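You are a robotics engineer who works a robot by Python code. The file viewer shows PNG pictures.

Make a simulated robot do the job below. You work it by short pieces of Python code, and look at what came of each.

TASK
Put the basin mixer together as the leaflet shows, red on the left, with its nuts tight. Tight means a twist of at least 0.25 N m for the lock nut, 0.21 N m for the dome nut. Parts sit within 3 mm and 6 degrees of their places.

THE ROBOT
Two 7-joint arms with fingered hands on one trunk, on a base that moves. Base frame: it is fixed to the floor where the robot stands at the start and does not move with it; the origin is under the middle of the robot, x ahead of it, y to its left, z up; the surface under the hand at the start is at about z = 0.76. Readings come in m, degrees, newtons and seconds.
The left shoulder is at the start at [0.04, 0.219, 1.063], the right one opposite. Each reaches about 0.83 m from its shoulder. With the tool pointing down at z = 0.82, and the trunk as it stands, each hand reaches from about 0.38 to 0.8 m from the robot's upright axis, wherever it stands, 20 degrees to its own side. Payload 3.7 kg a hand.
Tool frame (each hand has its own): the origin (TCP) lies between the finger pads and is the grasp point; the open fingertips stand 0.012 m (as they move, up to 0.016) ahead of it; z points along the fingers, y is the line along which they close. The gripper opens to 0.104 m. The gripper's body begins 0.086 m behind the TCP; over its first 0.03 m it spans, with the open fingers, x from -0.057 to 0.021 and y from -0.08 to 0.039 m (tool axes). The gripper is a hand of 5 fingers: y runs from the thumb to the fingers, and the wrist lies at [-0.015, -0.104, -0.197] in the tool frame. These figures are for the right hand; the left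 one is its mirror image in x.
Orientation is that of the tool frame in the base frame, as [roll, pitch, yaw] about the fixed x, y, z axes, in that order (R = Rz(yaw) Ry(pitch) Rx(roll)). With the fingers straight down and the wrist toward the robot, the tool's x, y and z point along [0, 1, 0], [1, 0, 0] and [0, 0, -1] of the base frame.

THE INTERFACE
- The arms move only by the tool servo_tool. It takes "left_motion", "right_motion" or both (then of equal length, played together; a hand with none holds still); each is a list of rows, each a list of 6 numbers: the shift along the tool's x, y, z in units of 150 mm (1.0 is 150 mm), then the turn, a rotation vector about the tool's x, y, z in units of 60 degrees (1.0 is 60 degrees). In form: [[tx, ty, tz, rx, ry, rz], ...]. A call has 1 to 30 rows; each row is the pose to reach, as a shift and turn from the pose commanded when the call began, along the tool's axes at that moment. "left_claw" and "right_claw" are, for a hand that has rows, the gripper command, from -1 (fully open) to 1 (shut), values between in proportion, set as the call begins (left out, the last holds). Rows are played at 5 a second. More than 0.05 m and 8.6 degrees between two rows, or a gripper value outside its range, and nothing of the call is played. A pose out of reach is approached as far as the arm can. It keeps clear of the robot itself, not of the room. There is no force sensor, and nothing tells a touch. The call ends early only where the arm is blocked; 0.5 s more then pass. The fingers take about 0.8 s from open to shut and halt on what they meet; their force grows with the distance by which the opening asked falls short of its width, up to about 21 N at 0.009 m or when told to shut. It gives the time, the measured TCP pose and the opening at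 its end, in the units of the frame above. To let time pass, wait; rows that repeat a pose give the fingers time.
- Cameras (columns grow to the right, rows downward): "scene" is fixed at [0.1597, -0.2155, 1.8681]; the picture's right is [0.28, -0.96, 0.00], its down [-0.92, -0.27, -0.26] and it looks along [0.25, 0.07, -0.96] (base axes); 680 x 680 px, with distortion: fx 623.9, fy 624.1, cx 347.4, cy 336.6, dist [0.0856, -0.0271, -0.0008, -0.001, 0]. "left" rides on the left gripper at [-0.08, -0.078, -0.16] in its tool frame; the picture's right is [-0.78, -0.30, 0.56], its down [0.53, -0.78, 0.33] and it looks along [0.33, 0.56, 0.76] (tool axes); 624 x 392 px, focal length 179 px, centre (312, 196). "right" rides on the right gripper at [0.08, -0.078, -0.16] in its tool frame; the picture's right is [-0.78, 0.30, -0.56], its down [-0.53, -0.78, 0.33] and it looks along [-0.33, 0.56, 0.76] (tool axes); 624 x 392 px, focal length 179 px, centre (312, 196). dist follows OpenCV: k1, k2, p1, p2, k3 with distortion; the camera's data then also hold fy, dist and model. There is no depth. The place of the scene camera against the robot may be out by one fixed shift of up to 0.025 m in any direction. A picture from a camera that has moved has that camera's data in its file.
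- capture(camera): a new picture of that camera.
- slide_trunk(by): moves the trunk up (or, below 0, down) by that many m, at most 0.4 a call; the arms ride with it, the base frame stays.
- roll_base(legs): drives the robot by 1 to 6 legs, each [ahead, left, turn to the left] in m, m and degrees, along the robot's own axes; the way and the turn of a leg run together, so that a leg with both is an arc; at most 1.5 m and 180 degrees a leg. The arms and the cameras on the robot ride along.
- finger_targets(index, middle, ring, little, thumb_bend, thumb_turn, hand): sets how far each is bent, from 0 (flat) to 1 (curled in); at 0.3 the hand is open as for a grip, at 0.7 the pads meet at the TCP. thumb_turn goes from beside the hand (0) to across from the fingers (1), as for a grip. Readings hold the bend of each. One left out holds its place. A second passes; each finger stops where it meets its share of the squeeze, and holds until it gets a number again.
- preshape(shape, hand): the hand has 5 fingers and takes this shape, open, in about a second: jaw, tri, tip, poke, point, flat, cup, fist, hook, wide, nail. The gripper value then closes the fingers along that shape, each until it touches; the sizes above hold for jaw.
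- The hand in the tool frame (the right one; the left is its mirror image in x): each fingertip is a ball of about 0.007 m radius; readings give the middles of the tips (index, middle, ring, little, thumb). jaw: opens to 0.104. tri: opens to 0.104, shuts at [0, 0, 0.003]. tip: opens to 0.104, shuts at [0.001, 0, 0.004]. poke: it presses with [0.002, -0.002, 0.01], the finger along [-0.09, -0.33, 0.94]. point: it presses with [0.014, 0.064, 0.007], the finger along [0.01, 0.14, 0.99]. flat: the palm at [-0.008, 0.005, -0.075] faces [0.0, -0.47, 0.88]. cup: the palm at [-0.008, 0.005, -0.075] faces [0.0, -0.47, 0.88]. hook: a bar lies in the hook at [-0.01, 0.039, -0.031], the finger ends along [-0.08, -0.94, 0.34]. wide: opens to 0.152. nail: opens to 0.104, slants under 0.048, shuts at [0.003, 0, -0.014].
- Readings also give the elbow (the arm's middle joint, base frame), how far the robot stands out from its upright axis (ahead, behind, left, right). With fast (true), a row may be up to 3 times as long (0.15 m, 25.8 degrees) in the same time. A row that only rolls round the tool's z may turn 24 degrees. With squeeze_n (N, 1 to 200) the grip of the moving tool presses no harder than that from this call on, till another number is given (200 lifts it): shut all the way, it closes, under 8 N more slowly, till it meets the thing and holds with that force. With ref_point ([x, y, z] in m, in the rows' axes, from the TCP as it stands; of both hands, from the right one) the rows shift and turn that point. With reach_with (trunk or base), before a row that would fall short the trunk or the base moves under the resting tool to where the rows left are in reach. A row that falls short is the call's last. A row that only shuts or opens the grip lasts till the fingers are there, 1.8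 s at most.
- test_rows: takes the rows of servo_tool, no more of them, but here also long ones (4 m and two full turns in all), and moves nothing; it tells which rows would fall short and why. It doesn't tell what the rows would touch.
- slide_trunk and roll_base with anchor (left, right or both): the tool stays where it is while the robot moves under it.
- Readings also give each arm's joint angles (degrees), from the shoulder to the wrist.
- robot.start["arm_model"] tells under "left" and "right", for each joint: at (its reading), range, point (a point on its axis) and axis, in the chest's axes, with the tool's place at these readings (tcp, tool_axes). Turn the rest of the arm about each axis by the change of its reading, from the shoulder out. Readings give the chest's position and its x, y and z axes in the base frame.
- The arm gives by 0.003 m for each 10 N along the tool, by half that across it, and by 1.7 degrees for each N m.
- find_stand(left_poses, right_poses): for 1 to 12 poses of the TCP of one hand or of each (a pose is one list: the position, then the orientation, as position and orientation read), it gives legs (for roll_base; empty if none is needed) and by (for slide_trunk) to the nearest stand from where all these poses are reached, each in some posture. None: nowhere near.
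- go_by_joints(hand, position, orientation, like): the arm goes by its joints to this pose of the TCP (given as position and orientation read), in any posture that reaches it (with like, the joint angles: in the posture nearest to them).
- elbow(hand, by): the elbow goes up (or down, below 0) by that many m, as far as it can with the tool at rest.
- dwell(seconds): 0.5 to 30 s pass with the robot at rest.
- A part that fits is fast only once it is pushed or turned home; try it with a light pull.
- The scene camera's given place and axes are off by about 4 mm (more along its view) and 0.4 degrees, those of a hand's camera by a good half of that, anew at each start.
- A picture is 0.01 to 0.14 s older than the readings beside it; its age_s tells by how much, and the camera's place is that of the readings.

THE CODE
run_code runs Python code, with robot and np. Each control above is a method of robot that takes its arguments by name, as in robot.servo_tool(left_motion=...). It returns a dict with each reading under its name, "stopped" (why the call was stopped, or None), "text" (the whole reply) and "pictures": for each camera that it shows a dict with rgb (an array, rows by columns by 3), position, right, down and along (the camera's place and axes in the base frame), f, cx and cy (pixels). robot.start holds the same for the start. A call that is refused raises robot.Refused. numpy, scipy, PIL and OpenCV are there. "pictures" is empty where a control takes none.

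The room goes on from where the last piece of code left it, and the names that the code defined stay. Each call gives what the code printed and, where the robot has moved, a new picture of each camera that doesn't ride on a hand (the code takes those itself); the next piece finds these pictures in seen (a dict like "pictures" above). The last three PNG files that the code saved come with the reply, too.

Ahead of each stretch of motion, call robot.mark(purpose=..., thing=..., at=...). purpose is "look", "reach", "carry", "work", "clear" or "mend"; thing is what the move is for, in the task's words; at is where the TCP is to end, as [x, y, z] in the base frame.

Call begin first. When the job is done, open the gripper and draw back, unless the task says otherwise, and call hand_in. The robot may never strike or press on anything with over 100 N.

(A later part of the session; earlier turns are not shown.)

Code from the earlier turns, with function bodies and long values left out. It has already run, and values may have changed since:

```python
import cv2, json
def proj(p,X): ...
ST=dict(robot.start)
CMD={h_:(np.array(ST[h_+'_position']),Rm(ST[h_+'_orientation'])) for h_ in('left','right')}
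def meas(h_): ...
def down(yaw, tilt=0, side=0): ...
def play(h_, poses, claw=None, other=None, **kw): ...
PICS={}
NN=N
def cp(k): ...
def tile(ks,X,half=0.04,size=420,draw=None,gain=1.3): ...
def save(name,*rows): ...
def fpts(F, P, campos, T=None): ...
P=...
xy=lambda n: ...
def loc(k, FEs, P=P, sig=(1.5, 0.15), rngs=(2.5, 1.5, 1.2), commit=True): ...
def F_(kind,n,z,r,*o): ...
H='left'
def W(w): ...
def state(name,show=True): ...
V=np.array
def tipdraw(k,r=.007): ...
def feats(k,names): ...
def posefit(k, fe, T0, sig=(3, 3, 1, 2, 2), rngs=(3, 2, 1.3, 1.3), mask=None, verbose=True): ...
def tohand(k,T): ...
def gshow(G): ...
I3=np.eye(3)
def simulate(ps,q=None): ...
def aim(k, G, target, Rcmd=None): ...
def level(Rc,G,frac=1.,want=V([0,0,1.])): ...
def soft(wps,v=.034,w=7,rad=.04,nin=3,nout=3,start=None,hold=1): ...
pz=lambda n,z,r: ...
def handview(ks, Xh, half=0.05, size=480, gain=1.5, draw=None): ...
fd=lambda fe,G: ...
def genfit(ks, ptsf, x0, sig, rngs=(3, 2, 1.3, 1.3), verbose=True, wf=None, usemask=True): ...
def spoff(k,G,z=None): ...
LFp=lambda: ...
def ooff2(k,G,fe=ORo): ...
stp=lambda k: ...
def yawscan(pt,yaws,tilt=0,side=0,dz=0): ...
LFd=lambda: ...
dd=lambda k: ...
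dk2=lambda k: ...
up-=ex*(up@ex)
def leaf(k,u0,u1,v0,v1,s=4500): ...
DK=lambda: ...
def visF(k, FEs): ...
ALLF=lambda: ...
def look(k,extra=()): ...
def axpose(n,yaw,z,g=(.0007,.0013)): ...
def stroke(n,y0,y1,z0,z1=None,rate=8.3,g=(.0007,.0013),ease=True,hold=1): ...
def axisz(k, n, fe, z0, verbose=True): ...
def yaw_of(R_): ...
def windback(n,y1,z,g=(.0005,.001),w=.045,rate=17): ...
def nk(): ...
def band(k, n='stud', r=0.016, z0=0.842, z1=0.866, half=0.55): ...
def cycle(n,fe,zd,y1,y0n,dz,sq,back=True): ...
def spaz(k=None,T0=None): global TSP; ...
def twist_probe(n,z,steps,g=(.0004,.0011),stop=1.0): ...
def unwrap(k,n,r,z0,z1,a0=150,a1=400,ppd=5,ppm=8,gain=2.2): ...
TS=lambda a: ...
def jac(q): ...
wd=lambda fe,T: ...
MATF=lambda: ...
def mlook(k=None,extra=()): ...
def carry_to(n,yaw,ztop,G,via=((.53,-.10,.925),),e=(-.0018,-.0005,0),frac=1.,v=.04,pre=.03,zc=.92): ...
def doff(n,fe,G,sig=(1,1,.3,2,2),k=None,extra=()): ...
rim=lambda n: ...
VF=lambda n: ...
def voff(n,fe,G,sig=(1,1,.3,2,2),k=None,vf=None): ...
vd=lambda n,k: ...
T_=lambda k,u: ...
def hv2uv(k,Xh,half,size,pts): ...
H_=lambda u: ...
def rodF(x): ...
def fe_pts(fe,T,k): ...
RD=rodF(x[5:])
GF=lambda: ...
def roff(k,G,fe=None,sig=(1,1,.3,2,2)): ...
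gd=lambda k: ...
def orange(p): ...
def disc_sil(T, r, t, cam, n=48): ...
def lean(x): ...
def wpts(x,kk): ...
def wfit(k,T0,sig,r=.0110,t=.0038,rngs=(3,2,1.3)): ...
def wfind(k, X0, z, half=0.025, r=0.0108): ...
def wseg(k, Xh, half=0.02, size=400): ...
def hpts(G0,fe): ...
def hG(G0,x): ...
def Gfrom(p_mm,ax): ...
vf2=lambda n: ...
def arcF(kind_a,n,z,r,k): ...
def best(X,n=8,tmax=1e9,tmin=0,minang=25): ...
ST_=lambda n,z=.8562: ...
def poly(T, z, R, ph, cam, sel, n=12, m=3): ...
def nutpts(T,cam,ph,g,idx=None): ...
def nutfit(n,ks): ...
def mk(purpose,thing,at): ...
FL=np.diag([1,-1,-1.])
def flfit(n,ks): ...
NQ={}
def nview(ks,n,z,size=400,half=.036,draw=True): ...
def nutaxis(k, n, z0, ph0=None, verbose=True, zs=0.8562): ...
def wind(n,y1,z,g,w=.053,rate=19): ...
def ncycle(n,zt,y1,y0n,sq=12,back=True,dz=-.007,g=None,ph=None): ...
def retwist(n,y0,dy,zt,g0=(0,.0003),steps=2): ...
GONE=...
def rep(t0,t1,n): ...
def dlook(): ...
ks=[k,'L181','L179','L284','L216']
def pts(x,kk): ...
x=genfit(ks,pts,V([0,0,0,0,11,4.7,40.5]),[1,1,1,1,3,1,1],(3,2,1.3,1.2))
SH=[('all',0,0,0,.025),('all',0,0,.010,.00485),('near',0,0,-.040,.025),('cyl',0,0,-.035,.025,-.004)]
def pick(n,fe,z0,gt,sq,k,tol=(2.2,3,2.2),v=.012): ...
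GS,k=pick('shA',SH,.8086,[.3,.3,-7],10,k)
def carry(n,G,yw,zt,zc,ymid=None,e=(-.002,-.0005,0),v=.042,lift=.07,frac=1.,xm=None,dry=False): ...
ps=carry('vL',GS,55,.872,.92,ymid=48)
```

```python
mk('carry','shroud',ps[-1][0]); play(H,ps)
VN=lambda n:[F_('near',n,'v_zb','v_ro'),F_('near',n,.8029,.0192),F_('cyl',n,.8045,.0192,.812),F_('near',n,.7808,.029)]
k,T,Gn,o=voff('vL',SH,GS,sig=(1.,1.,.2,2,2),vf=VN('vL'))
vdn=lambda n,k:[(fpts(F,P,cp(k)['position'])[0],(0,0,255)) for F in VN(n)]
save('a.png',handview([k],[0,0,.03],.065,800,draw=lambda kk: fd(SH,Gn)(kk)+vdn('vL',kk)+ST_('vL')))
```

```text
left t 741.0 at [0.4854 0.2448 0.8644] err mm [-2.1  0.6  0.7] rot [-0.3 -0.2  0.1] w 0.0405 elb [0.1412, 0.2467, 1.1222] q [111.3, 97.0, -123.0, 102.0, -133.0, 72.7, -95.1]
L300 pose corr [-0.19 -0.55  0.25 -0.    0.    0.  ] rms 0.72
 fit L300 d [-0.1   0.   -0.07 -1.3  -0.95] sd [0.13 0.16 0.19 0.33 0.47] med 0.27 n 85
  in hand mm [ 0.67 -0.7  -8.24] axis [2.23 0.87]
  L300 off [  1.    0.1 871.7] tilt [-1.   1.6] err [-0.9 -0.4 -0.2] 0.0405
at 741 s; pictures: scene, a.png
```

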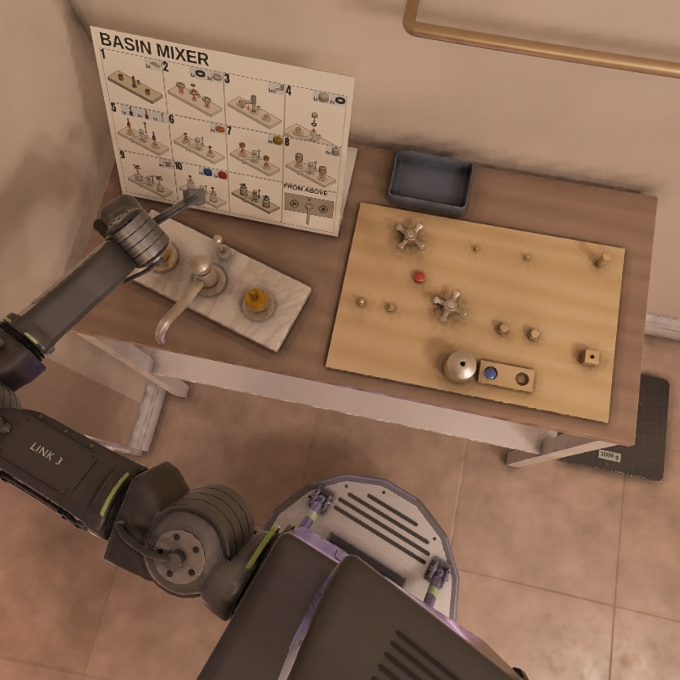

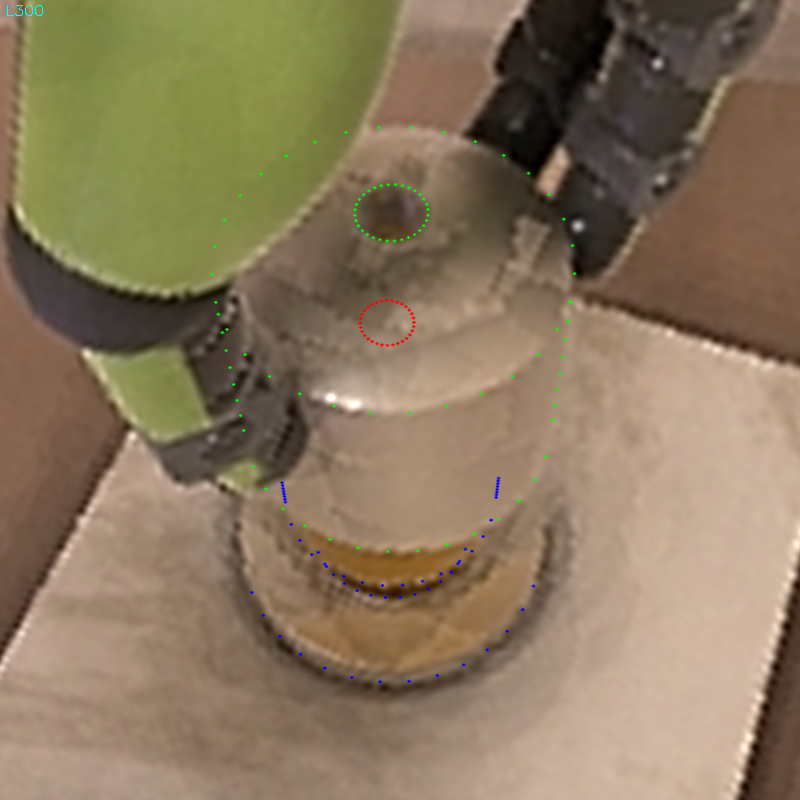

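```python
GS=Gn; Rc=level(CMD[H][1],GS,.9); tg=aim(k,GS,V([*xy('vL'),.8575]),Rc); print(tg[0]-CMD[H][0])
play(H,soft([tg],v=.006,nin=0,nout=1))
VN2=lambda n:[F_('near',n,.7808,.029),F_('cyl','stud',.80,'hub_r',.825),F_('near','stud',.851,.016)]+feats('',['guide'])
def soff(n,G,sig=(.5,.5,.2,1,1),fe=None):
    fe=SH if fe is None else fe; k=nk(); state(k,False); vf=visF(k,VN2(n)[1:])+VN2(n)[:1]
    return voff(n,fe,G,sig=sig,k=k,vf=vf)
k,T,Gn,o=soff('vL',GS)
save('a.png',handview([k],[0,0,.02],.065,800,draw=lambda kk: fd(SH,Gn)(kk)+vdn('vL',kk)+ST_('vL')))
```

```text
[-0.0011  0.0001 -0.0142]
left t 742.0 at [0.4834 0.244  0.85  ] err mm [-3.  -0.2  0.5] rot [-0.2  0.1 -0.1] w 0.0408 elb [0.1473, 0.2433, 1.127] q [108.8, 95.2, -124.9, 101.3, -134.4, 71.1, -92.1]
L301 pose corr [-0.68 -0.04  2.44  0.    0.    0.  ] rms 0.58
 fit L301 d [-0.04  0.   -0.08  0.2  -0.62] sd [0.1  0.16 0.18 0.31 0.33] med 0.19 n 85
  in hand mm [ 0.7  -0.72 -8.17] axis [2.62 0.36]
  L301 off [ -0.4  -1.5 858.1] tilt [-0.6  0.2] err [-1.2 -1.9  0.5] 0.0408
at 742 s; pictures: scene, a.png
```

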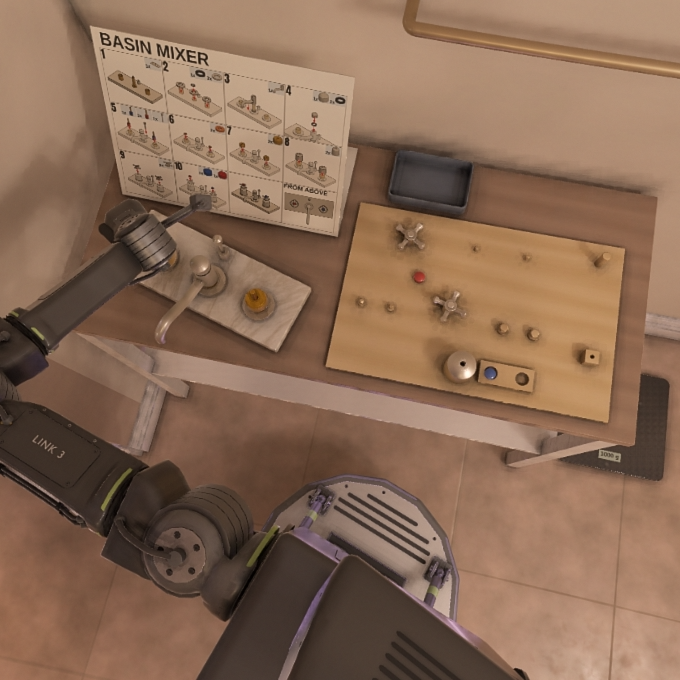

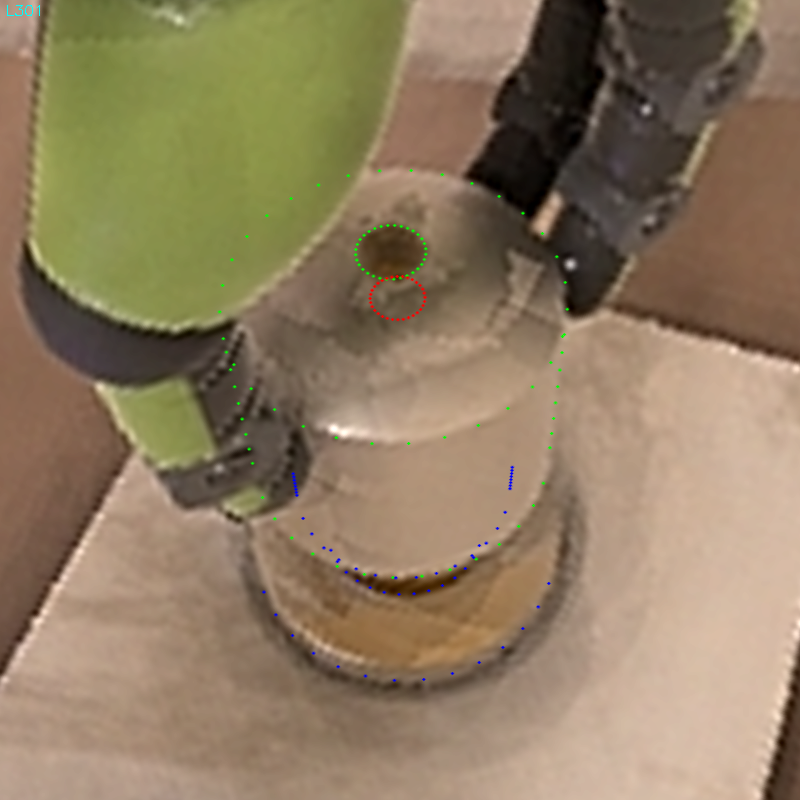

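```python
c=CMD[H]; play(H,[(c[0]+V(d),c[1]) for d in ([.0002,.0008,-.001],[.0002,.0008,-.004],[.0002,.0008,-.007],[.0002,.0008,-.010])])
k,T,Gn,o=soff('vL',GS,sig=(.5,.5,.6,2,2))
save('a.png',np.hstack([handview([k],[0,0,.015],.06,700,draw=lambda kk: fd(SH,Gn)(kk)+ST_('vL')),handview([k],[0.001,0,-.018],.016,700,gain=2)]))
```

```text
left t 743.6 at [0.4847 0.2443 0.8408] err mm [-1.9 -0.7  1.3] rot [-0.3  0.1  0.1] w 0.0409 elb [0.1506, 0.2465, 1.1283] q [107.6, 94.6, -125.8, 100.4, -134.8, 69.1, -90.9]
L302 pose corr [-0.63 -0.38 -0.63  0.   -0.   -0.  ] rms 0.8
 fit L302 d [ 0.27 -0.54 -0.63  1.21  0.84] sd [0.1  0.25 0.35 0.3  0.29] med 0.14 n 85
  in hand mm [ 0.12 -0.99 -7.63] axis [0.84 0.37]
  L302 off [ -0.5   0.4 845.9] tilt [ 0.7 -0.8] err [-1.9 -0.3 -1.2] 0.0409
at 744 s; pictures: scene, a.png
```

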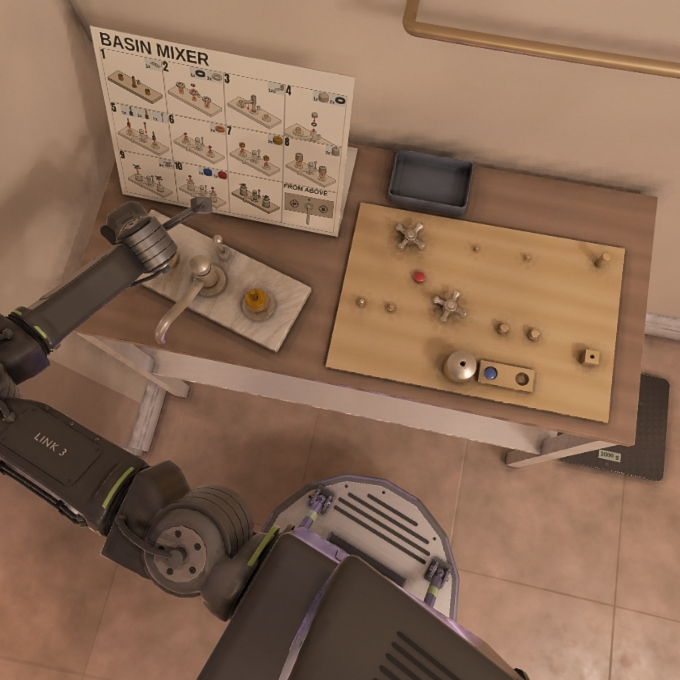

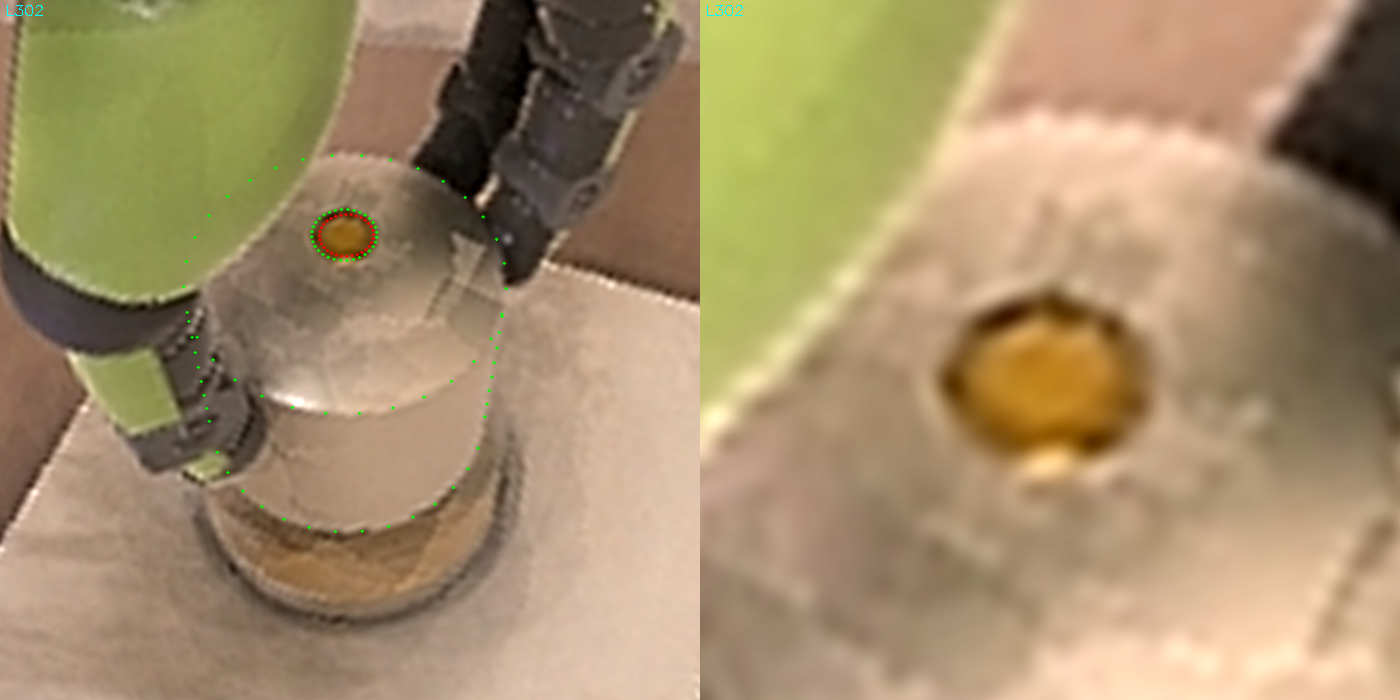

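```python
c=CMD[H]; tg=(c[0]+[0,0,-.0215],c[1]); mk('carry','shroud',tg[0])
play(H,soft([tg],v=.006,nin=1,nout=3,hold=0))
GS=Gn; k,T,Gn,o=soff('vL',GS,sig=(.5,.5,1,2,2))
save('a.png',handview([k],[0,0,.005],.06,700,draw=lambda kk: fd(SH,Gn)(kk)+ST_('vL')))
```

```text
left t 745.0 at [0.4846 0.2444 0.8229] err mm [-2.  -0.6  4.9] rot [-0.2 -0.3  0.1] w 0.0419 elb [0.1556, 0.246, 1.132] q [105.1, 93.0, -127.6, 99.2, -135.8, 65.9, -87.4]
L303 pose corr [-0.3  -0.27 -0.92  0.   -0.   -0.  ] rms 0.58
 fit L303 d [-0.74  0.35  1.24 -0.05 -2.03] sd [0.15 0.32 0.47 0.42 0.39] med 0.3 n 77
  in hand mm [ 0.96 -1.11 -8.85] axis [ 2.54 -0.76]
  L303 off [ -1.2  -0.5 831.2] tilt [-1.6 -0.8] err [-1.8 -1.6  4.3] 0.0419
at 745 s; pictures: scene, a.png
```

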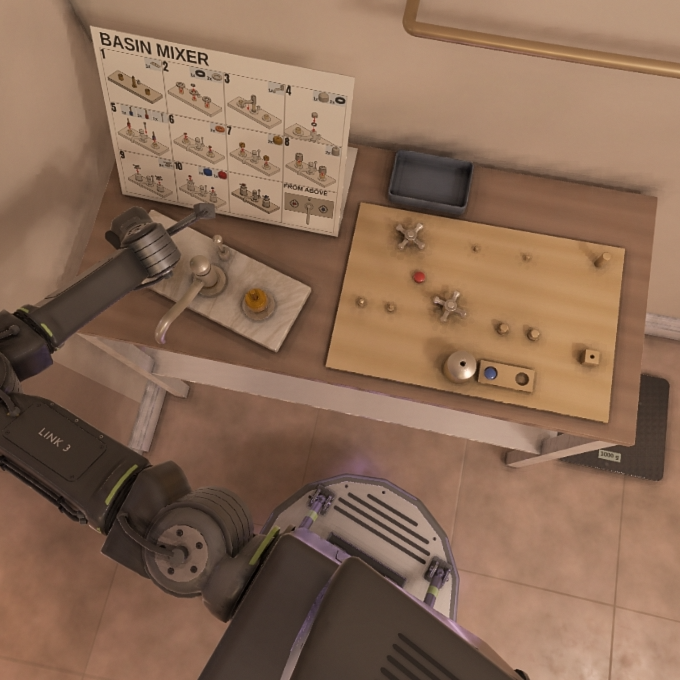

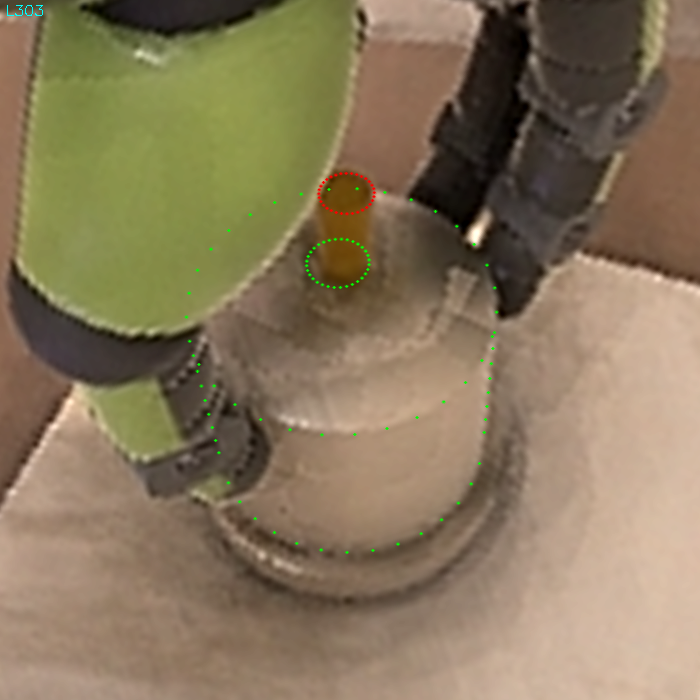

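```python
c=CMD[H]; mk('clear','shroud',c[0]+[0,0,.006])
play(H,[(c[0]+[0,0,.003],c[1]),(c[0]+[0,0,.005],c[1]),(c[0]+[0,0,.006],c[1])],claw=W(.066),squeeze_n=200)
k=nk(); state(k,False); NN[k]=np.zeros(6); loc(k,visF(k,VN2('vL')[1:])+VN2('vL')[:1],sig=(3,.05),rngs=(3,2,1.2))
T=posefit(k,SH[:1]+SH[2:],(V([*xy('vL'),.83]),I3),sig=(.4,.4,3,1,1)); print(T[0])
save('a.png',np.hstack([tile([k],V([*xy('vL'),.81]),.05,700,gain=1.7),tile([k],V([*xy('vL'),.81]),.05,700,gain=1.7,draw=wd(SH,T)(k)+ST_('vL')+[(pz('vL',.7808,.029),(0,0,255)),(pz('vL',.788,.029),(255,0,255))])]))
```

```text
left t 746.6 at [0.4835 0.2442 0.8243] err mm [-3.1 -0.8  0.3] rot [-0.3 -0.1 -0. ] w 0.0673 elb [0.1554, 0.241, 1.1308] q [105.2, 93.3, -127.1, 99.4, -135.6, 66.5, -88.0]
L304 pose corr [ 0.46  0.1   0.7  -0.   -0.   -0.  ] rms 0.47
 fit L304 d [-0.45 -0.22  1.17 -0.82  0.45] sd [0.16 0.28 0.49 0.37 0.4 ] med 0.27 n 54
[0.4843 0.2431 0.8312]
at 747 s; pictures: scene, a.png
```

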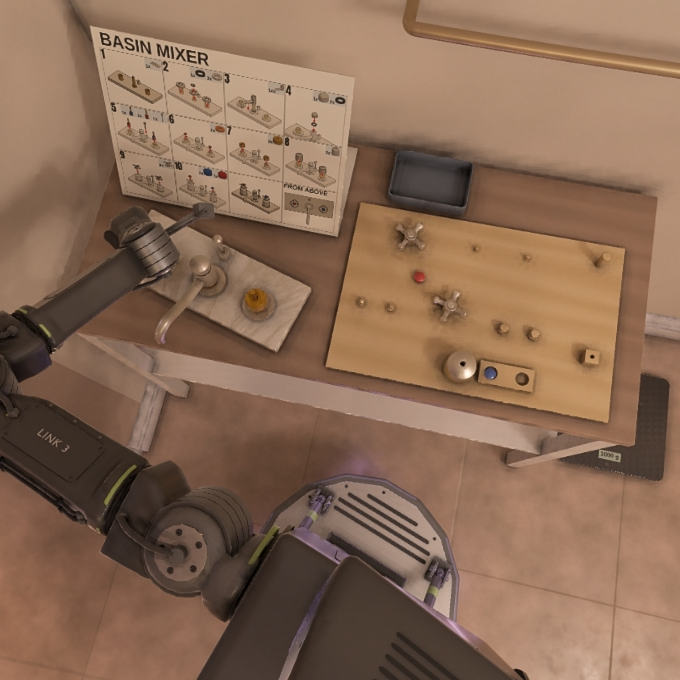

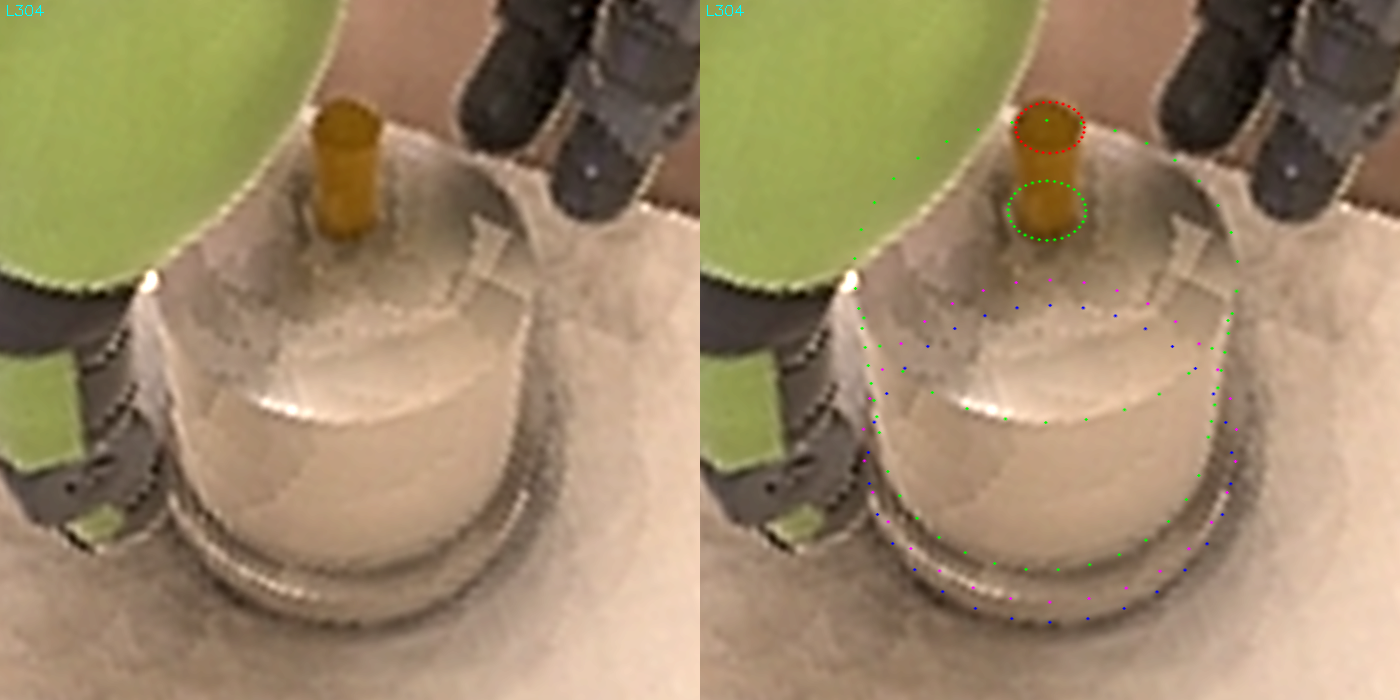

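```python
X=V([.655,.125,.825]); bb=best(X,14,minang=0); print(bb)
save('a.png',tile([b[1] for b in bb[:2]],V(X),.055,780,gain=1.6),tile([b[1] for b in bb[2:4]],V(X),.055,780,gain=1.6))
```

```text
[(np.float64(0.41), 'L133', 21, 320.2), (np.float64(0.42), 'L127', 21, 295.3), (np.float64(0.42), 'L131', 22, 312.2), (np.float64(0.42), 'L135', 22, 328.8), (np.float64(0.42), 'L137', 22, 336.8), (np.float64(0.42), 'L147', 22, 377.5), (np.float64(0.43), 'L129', 21, 303.9), (np.float64(0.43), 'L141', 22, 353.1), (np.float64(0.43), 'L143', 22, 360.8), (np.float64(0.43), 'L145', 23, 369.1), (np.float64(0.43), 'L50', 52, 103.1), (np.float64(0.44), 'L139', 22, 345.3), (np.float64(0.47), 'L125', 23, 288.9), (np.float64(0.48), 'L124', 23, 288.2)]
at 747 s; pictures: a.png
```

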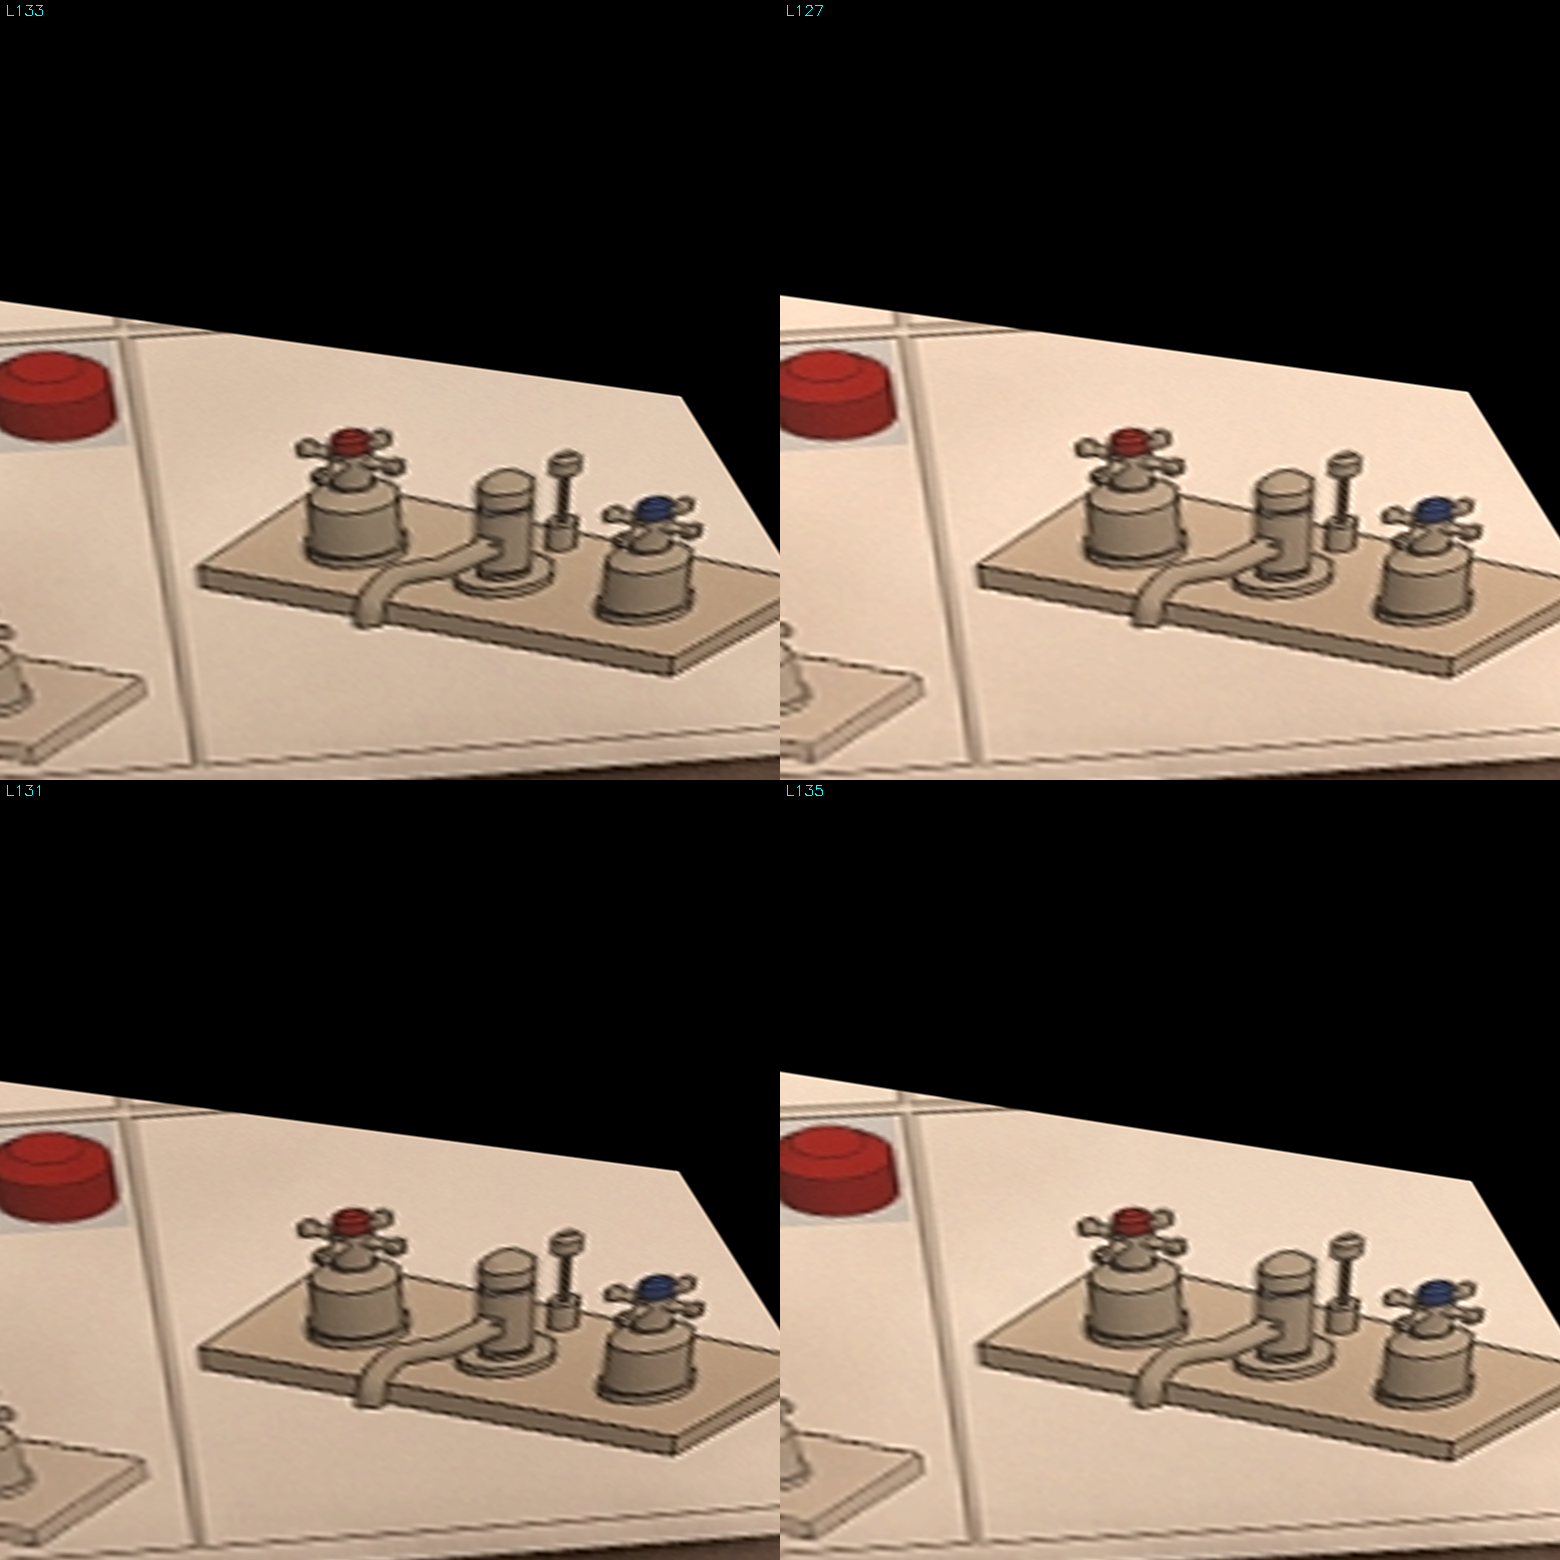

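```python
def rect(k,c0,hw,hh,s,e1=V([0,-1,0.]),e2=None):
    e2=up/np.linalg.norm(up) if e2 is None else e2
    u=np.linspace(-hw,hw,int(2*hw*s)); v=np.linspace(hh,-hh,int(2*hh*s)); Q=V(c0)+u[None,:,None]*e1+v[:,None,None]*e2
    uv=proj(cp(k),Q.reshape(-1,3)).reshape(len(v),len(u),2).astype(np.float32); return cv2.remap(PICS[k]['rgb'],uv[...,0],uv[...,1],cv2.INTER_LANCZOS4).astype(np.float32)
def stack(ks,c0,hw,hh,s,**kw):
    ims=[rect(kk,c0,hw,hh,s,**kw) for kk in ks]; g0=cv2.GaussianBlur(ims[0].mean(2),(0,0),4); out=[]
    for im in ims:
        Hm=np.eye(3,dtype=np.float32)
        try:
            for sg in (14,4):
                cc,Hm=cv2.findTransformECC(cv2.GaussianBlur(ims[0].mean(2),(0,0),sg),cv2.GaussianBlur(im.mean(2),(0,0),sg),Hm,cv2.MOTION_HOMOGRAPHY,(3,60,1e-6),None,1)
        except Exception as ex_: continue
        if cc>.93: out.append(cv2.warpPerspective(im,Hm,g0.shape[::-1],flags=cv2.INTER_CUBIC|cv2.WARP_INVERSE_MAP,borderMode=cv2.BORDER_REPLICATE)*ims[0].mean()/im.mean())
    print(len(out)); return np.mean(out,0)
ks=[b[1] for b in bb if b[2]<30]
SR=stack(ks,[.647,.112,.812],.05,.038,15000)
sh_=SR+1.0*(SR-cv2.GaussianBlur(SR,(0,0),5))
save('a.png',np.clip(sh_*1.7,0,255).astype(np.uint8))
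```

```text
6
at 747 s; pictures: a.png
```

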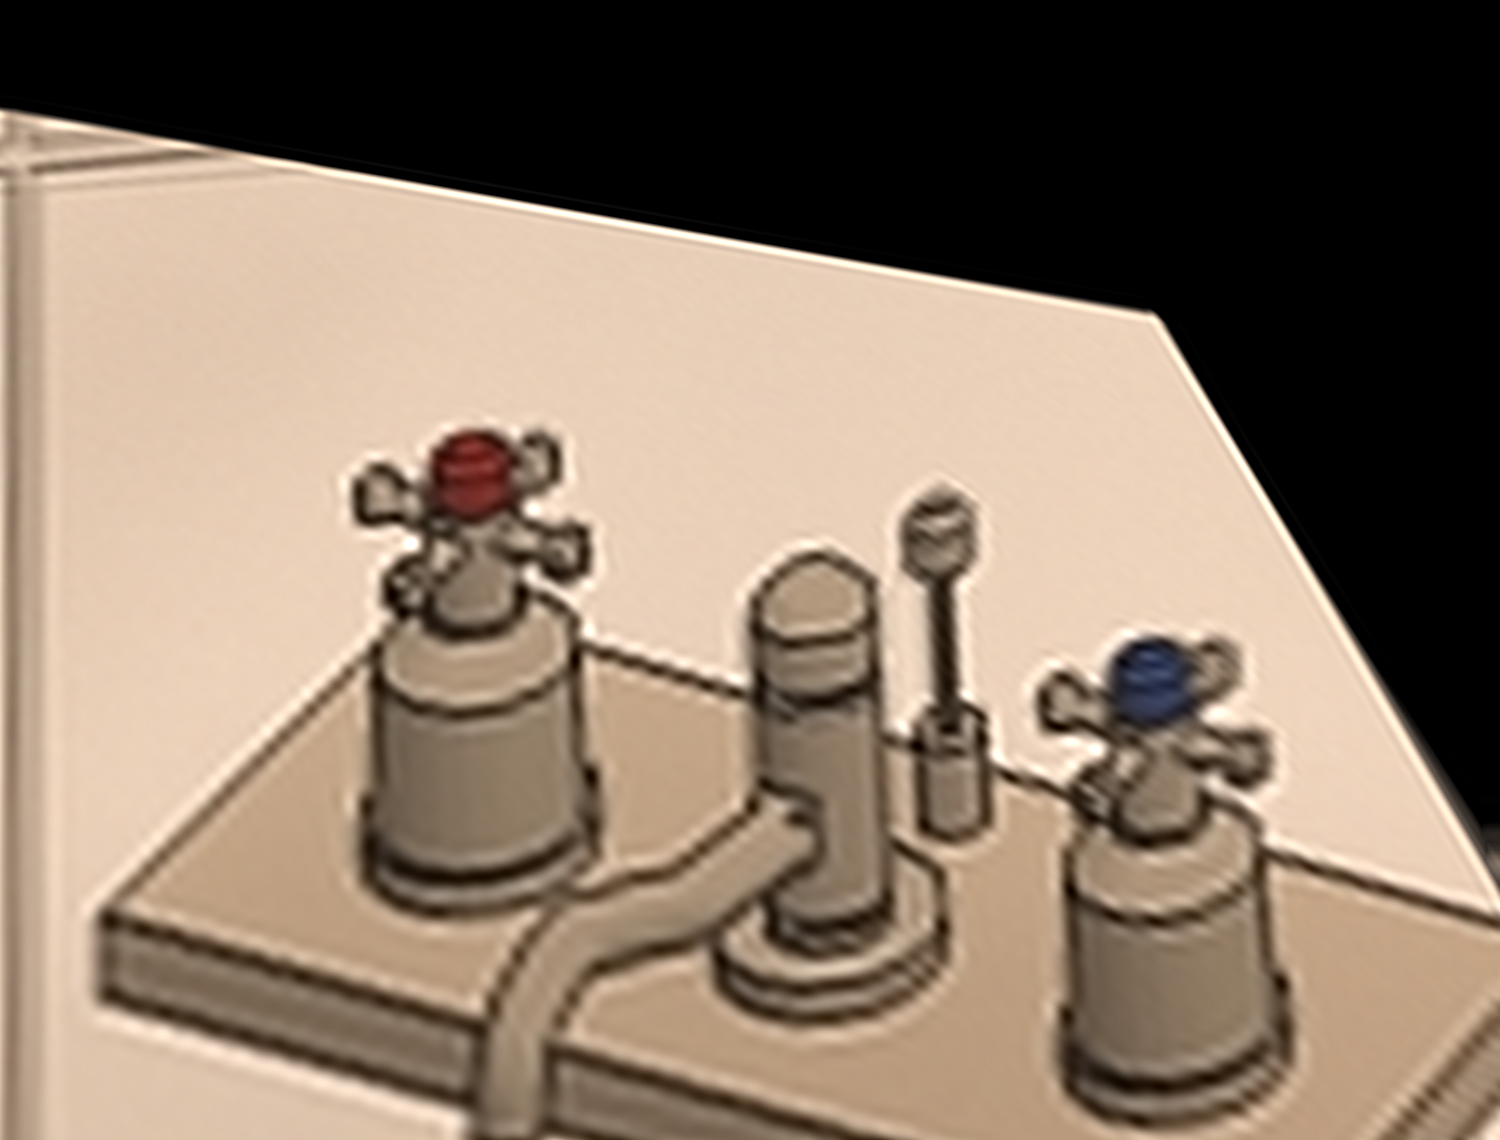

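```python
rows=[]
for X in ([.684,.005,.895],[.684,.12,.895],[.684,.22,.90]):
    bb=best(X,10,minang=0); print(bb)
bb8=best([.684,.005,.895],6,minang=0); bb7=best([.684,.12,.895],6,minang=0)
a=rect(bb8[0][1],[.684,.005,.895],.055,.04,7000); b=rect(bb8[2][1],[.684,.005,.895],.055,.04,7000); c_=rect(bb7[0][1],[.684,.12,.895],.055,.04,7000); d_=rect(bb7[2][1],[.684,.12,.895],.055,.04,7000)
save('a.png',np.clip(np.hstack([a,b])*1.6,0,255).astype(np.uint8),np.clip(np.hstack([c_,d_])*1.6,0,255).astype(np.uint8))
```

```text
[(np.float64(0.4), 'L186', 40, 455.1), (np.float64(0.58), 'L65', 52, 152.0), (np.float64(0.6), 'L86', 53, 203.2), (np.float64(0.93), 'L26', 61, 50.9), (np.float64(0.99), 'L225', 80, 529.9), (np.float64(0.99), 'L226', 80, 531.6), (np.float64(1.01), 'L105', 63, 242.4), (np.float64(1.01), 'L158', 66, 392.2), (np.float64(1.04), 'L21', 57, 43.6), (np.float64(1.05), 'L104', 61, 240.7)]
[(np.float64(0.47), 'L162', 54, 402.1), (np.float64(0.47), 'L163', 54, 403.4), (np.float64(0.69), 'L191', 52, 460.9), (np.float64(0.7), 'L190', 52, 459.5), (np.float64(0.72), 'L189', 51, 458.4), (np.float64(0.72), 'L295', 60, 726.8), (np.float64(0.78), 'L188', 48, 457.2), (np.float64(0.8), 'L151', 61, 386.1), (np.float64(0.8), 'L152', 61, 387.8), (np.float64(0.8), 'L165', 61, 406.0)]
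[(np.float64(0.69), 'L171', 63, 422.3), (np.float64(0.72), 'L300', 58, 741.0), (np.float64(0.97), 'L62', 75, 147.1), (np.float64(1.01), 'L191', 63, 460.9), (np.float64(1.02), 'L190', 63, 459.5), (np.float64(1.03), 'L246', 74, 598.7), (np.float64(1.04), 'L189', 62, 458.4), (np.float64(1.04), 'L234', 73, 545.3), (np.float64(1.04), 'L240', 74, 572.4), (np.float64(1.04), 'L244', 74, 589.8)]
at 747 s; pictures: a.png
```

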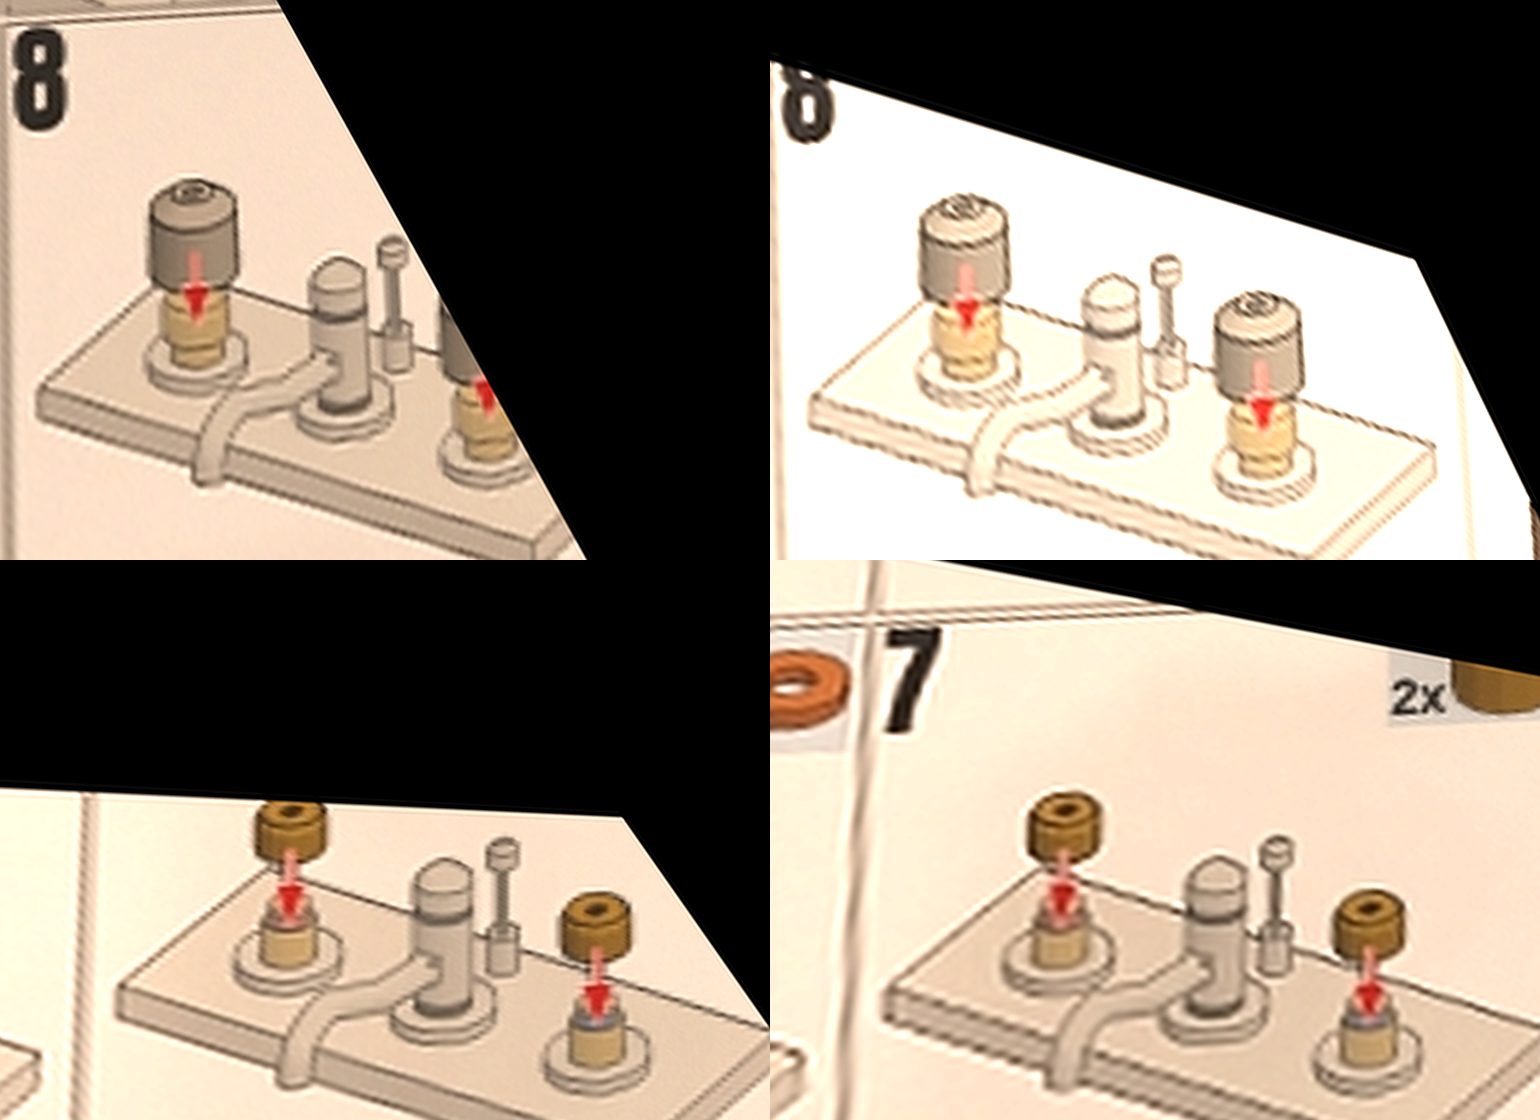

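```python
e2=up/np.linalg.norm(up); 
def zoomrect(kk,c0,px,py,s0=7000,hw0=.055,hh0=.04,hw=.0125,s=30000):
    c=V(c0)+(px/s0-hw0)*V([0,-1,0.])+(hh0-py/s0)*e2; im=rect(kk,c,hw,hw,s); im=im+1.0*(im-cv2.GaussianBlur(im,(0,0),10)); lo,hi=np.percentile(im,[.5,99.5]); return np.clip((im-lo)/(hi-lo)*255,0,255).astype(np.uint8)
save('a.png',np.hstack([zoomrect('L186',[.684,.005,.895],197,335),zoomrect('L186',[.684,.005,.895],342,352,hw=.0125)]),np.hstack([zoomrect('L162',[.684,.12,.895],290,940-560),zoomrect('L162',[.684,.12,.895],597,1040-560)]))
```

```text
at 747 s; pictures: a.png
```

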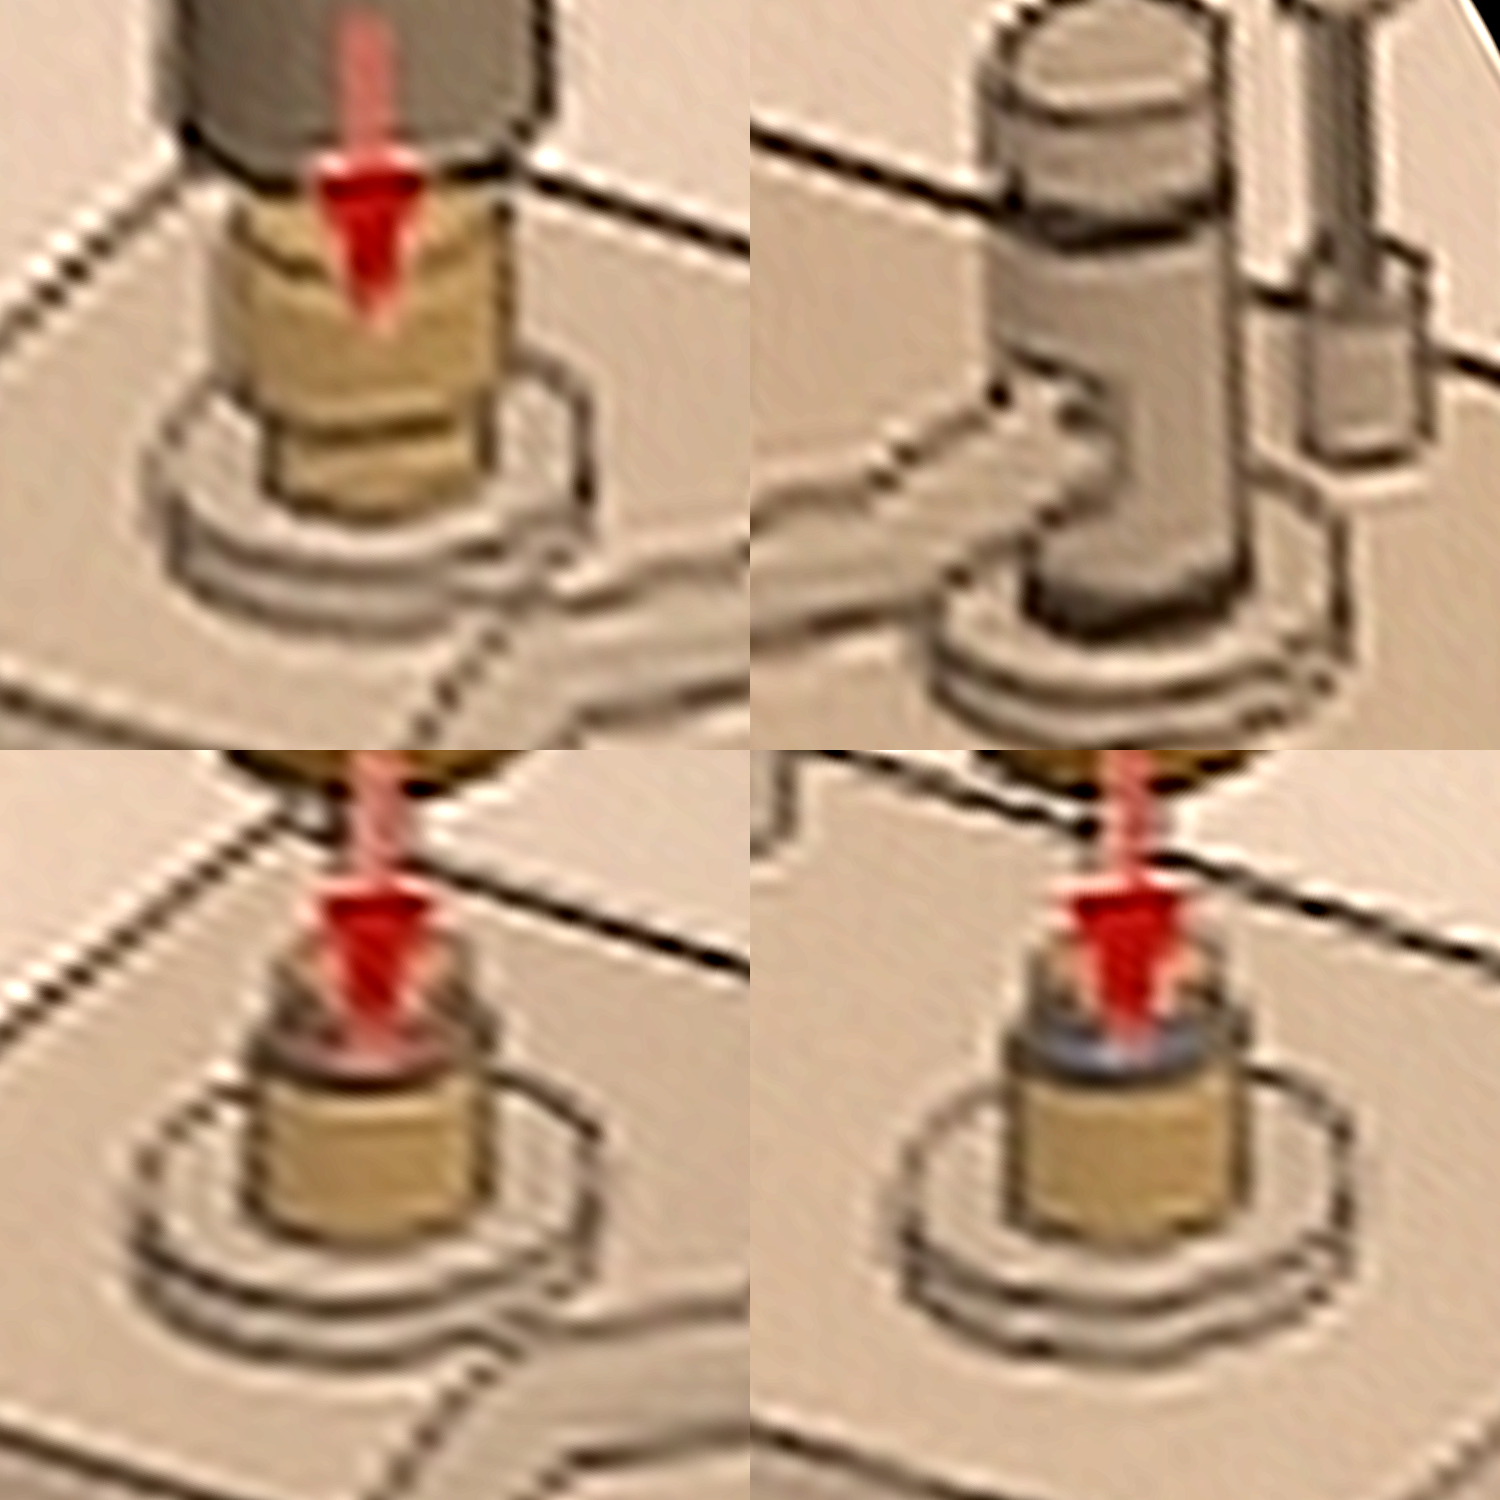

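```python
print(RD)
def shz(n,z0,k=None):
    if k is None: k=nk(); state(k,False)
    NN[k]=np.zeros(6)
    def pts(x,kk):
        sh=V([x[0],x[1],x[5]])/1000; T=(V([*xy(n),z0+x[2]/1000])+sh+V([x[3],x[4],0])/1000,I3)
        Q,t=fe_pts([('near',0,0,0,.025),('far',0,0,0,.025),('near',0,0,-.040,.025)],T,kk); Q2,t2=arcF((-40,100,20),n,.7808,.029,kk); Q3,t3=arcF((95,265,14),n,.8562,.004,kk); Q4,t4=arcF((-60,60,8),n,z0+.01+x[2]/1000,.0046,kk)
        return np.vstack([Q,Q2+sh,Q3+sh,Q4+sh]),np.vstack([t,t2,t3,t4])
    x=genfit([k],pts,np.zeros(6),[1.5,1.5,3,.4,.4,1],(3,2,1.3,1.2),verbose=False); NQ[k]=pts(x,k)[0]
    print('  ',k,'shoulder',round(z0*1000+x[2],2),x.round(1),'zerr',round((meas(H)[0][2]-CMD[H][0][2])*1000,1),'w',ST['left_grip_width']); return k,z0+x[2]/1000
shz('vL',.831,'L303'); shz('vL',.831,'L304')
c=CMD[H]; mk('work','shroud',c[0]+[0,0,-.011])
play(H,[c],claw=1,squeeze_n=200)
play(H,[(c[0]+[0,0,-d],c[1]) for d in (0,.003,.006,.008)]); k1,z1=shz('vL',.83)
save('a.png',np.hstack([tile([kk],V([*xy('vL'),.815]),.05,600,gain=1.7,draw=[(NQ[kk],(0,255,0))]) for kk in ('L304',k1)]))
```

```text
[('all', 0, 0, 0, np.float64(0.003970425566275644)), ('all', 0, 0, np.float64(-0.004092086346486399), np.float64(0.007878106671416718)), ('near', 0, 0, np.float64(-0.014079309547703714), np.float64(0.007878106671416718)), ('cyl', 0, 0, -0.054, np.float64(0.0029235862538391504), -0.038)]
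   L303 shoulder 830.6 [-0.2  0.6 -0.4 -0.3 -0.   0.8] zerr 0.3 w 0.0673
   L304 shoulder 830.57 [-0.9 -0.1 -0.4 -0.3 -0.  -0.6] zerr 0.3 w 0.0673
left t 748.1 at [0.4835 0.2443 0.8238] err mm [-3.1 -0.7 -0.2] rot [-0.3 -0.1 -0. ] w 0.0428 elb [0.1554, 0.241, 1.1308] q [105.2, 93.3, -127.1, 99.3, -135.5, 66.4, -88.0]
left t 749.3 at [0.4847 0.2442 0.8229] err mm [-1.9 -0.8  6.9] rot [-0.2 -0.3  0.1] w 0.0398 elb [0.1567, 0.2434, 1.1327] q [104.6, 92.8, -127.2, 98.9, -135.8, 65.8, -87.2]
   L305 shoulder 829.42 [ 1.  -0.9 -0.6  0.1  0.1 -0.4] zerr 6.9 w 0.0398
at 749 s; pictures: scene, a.png
```

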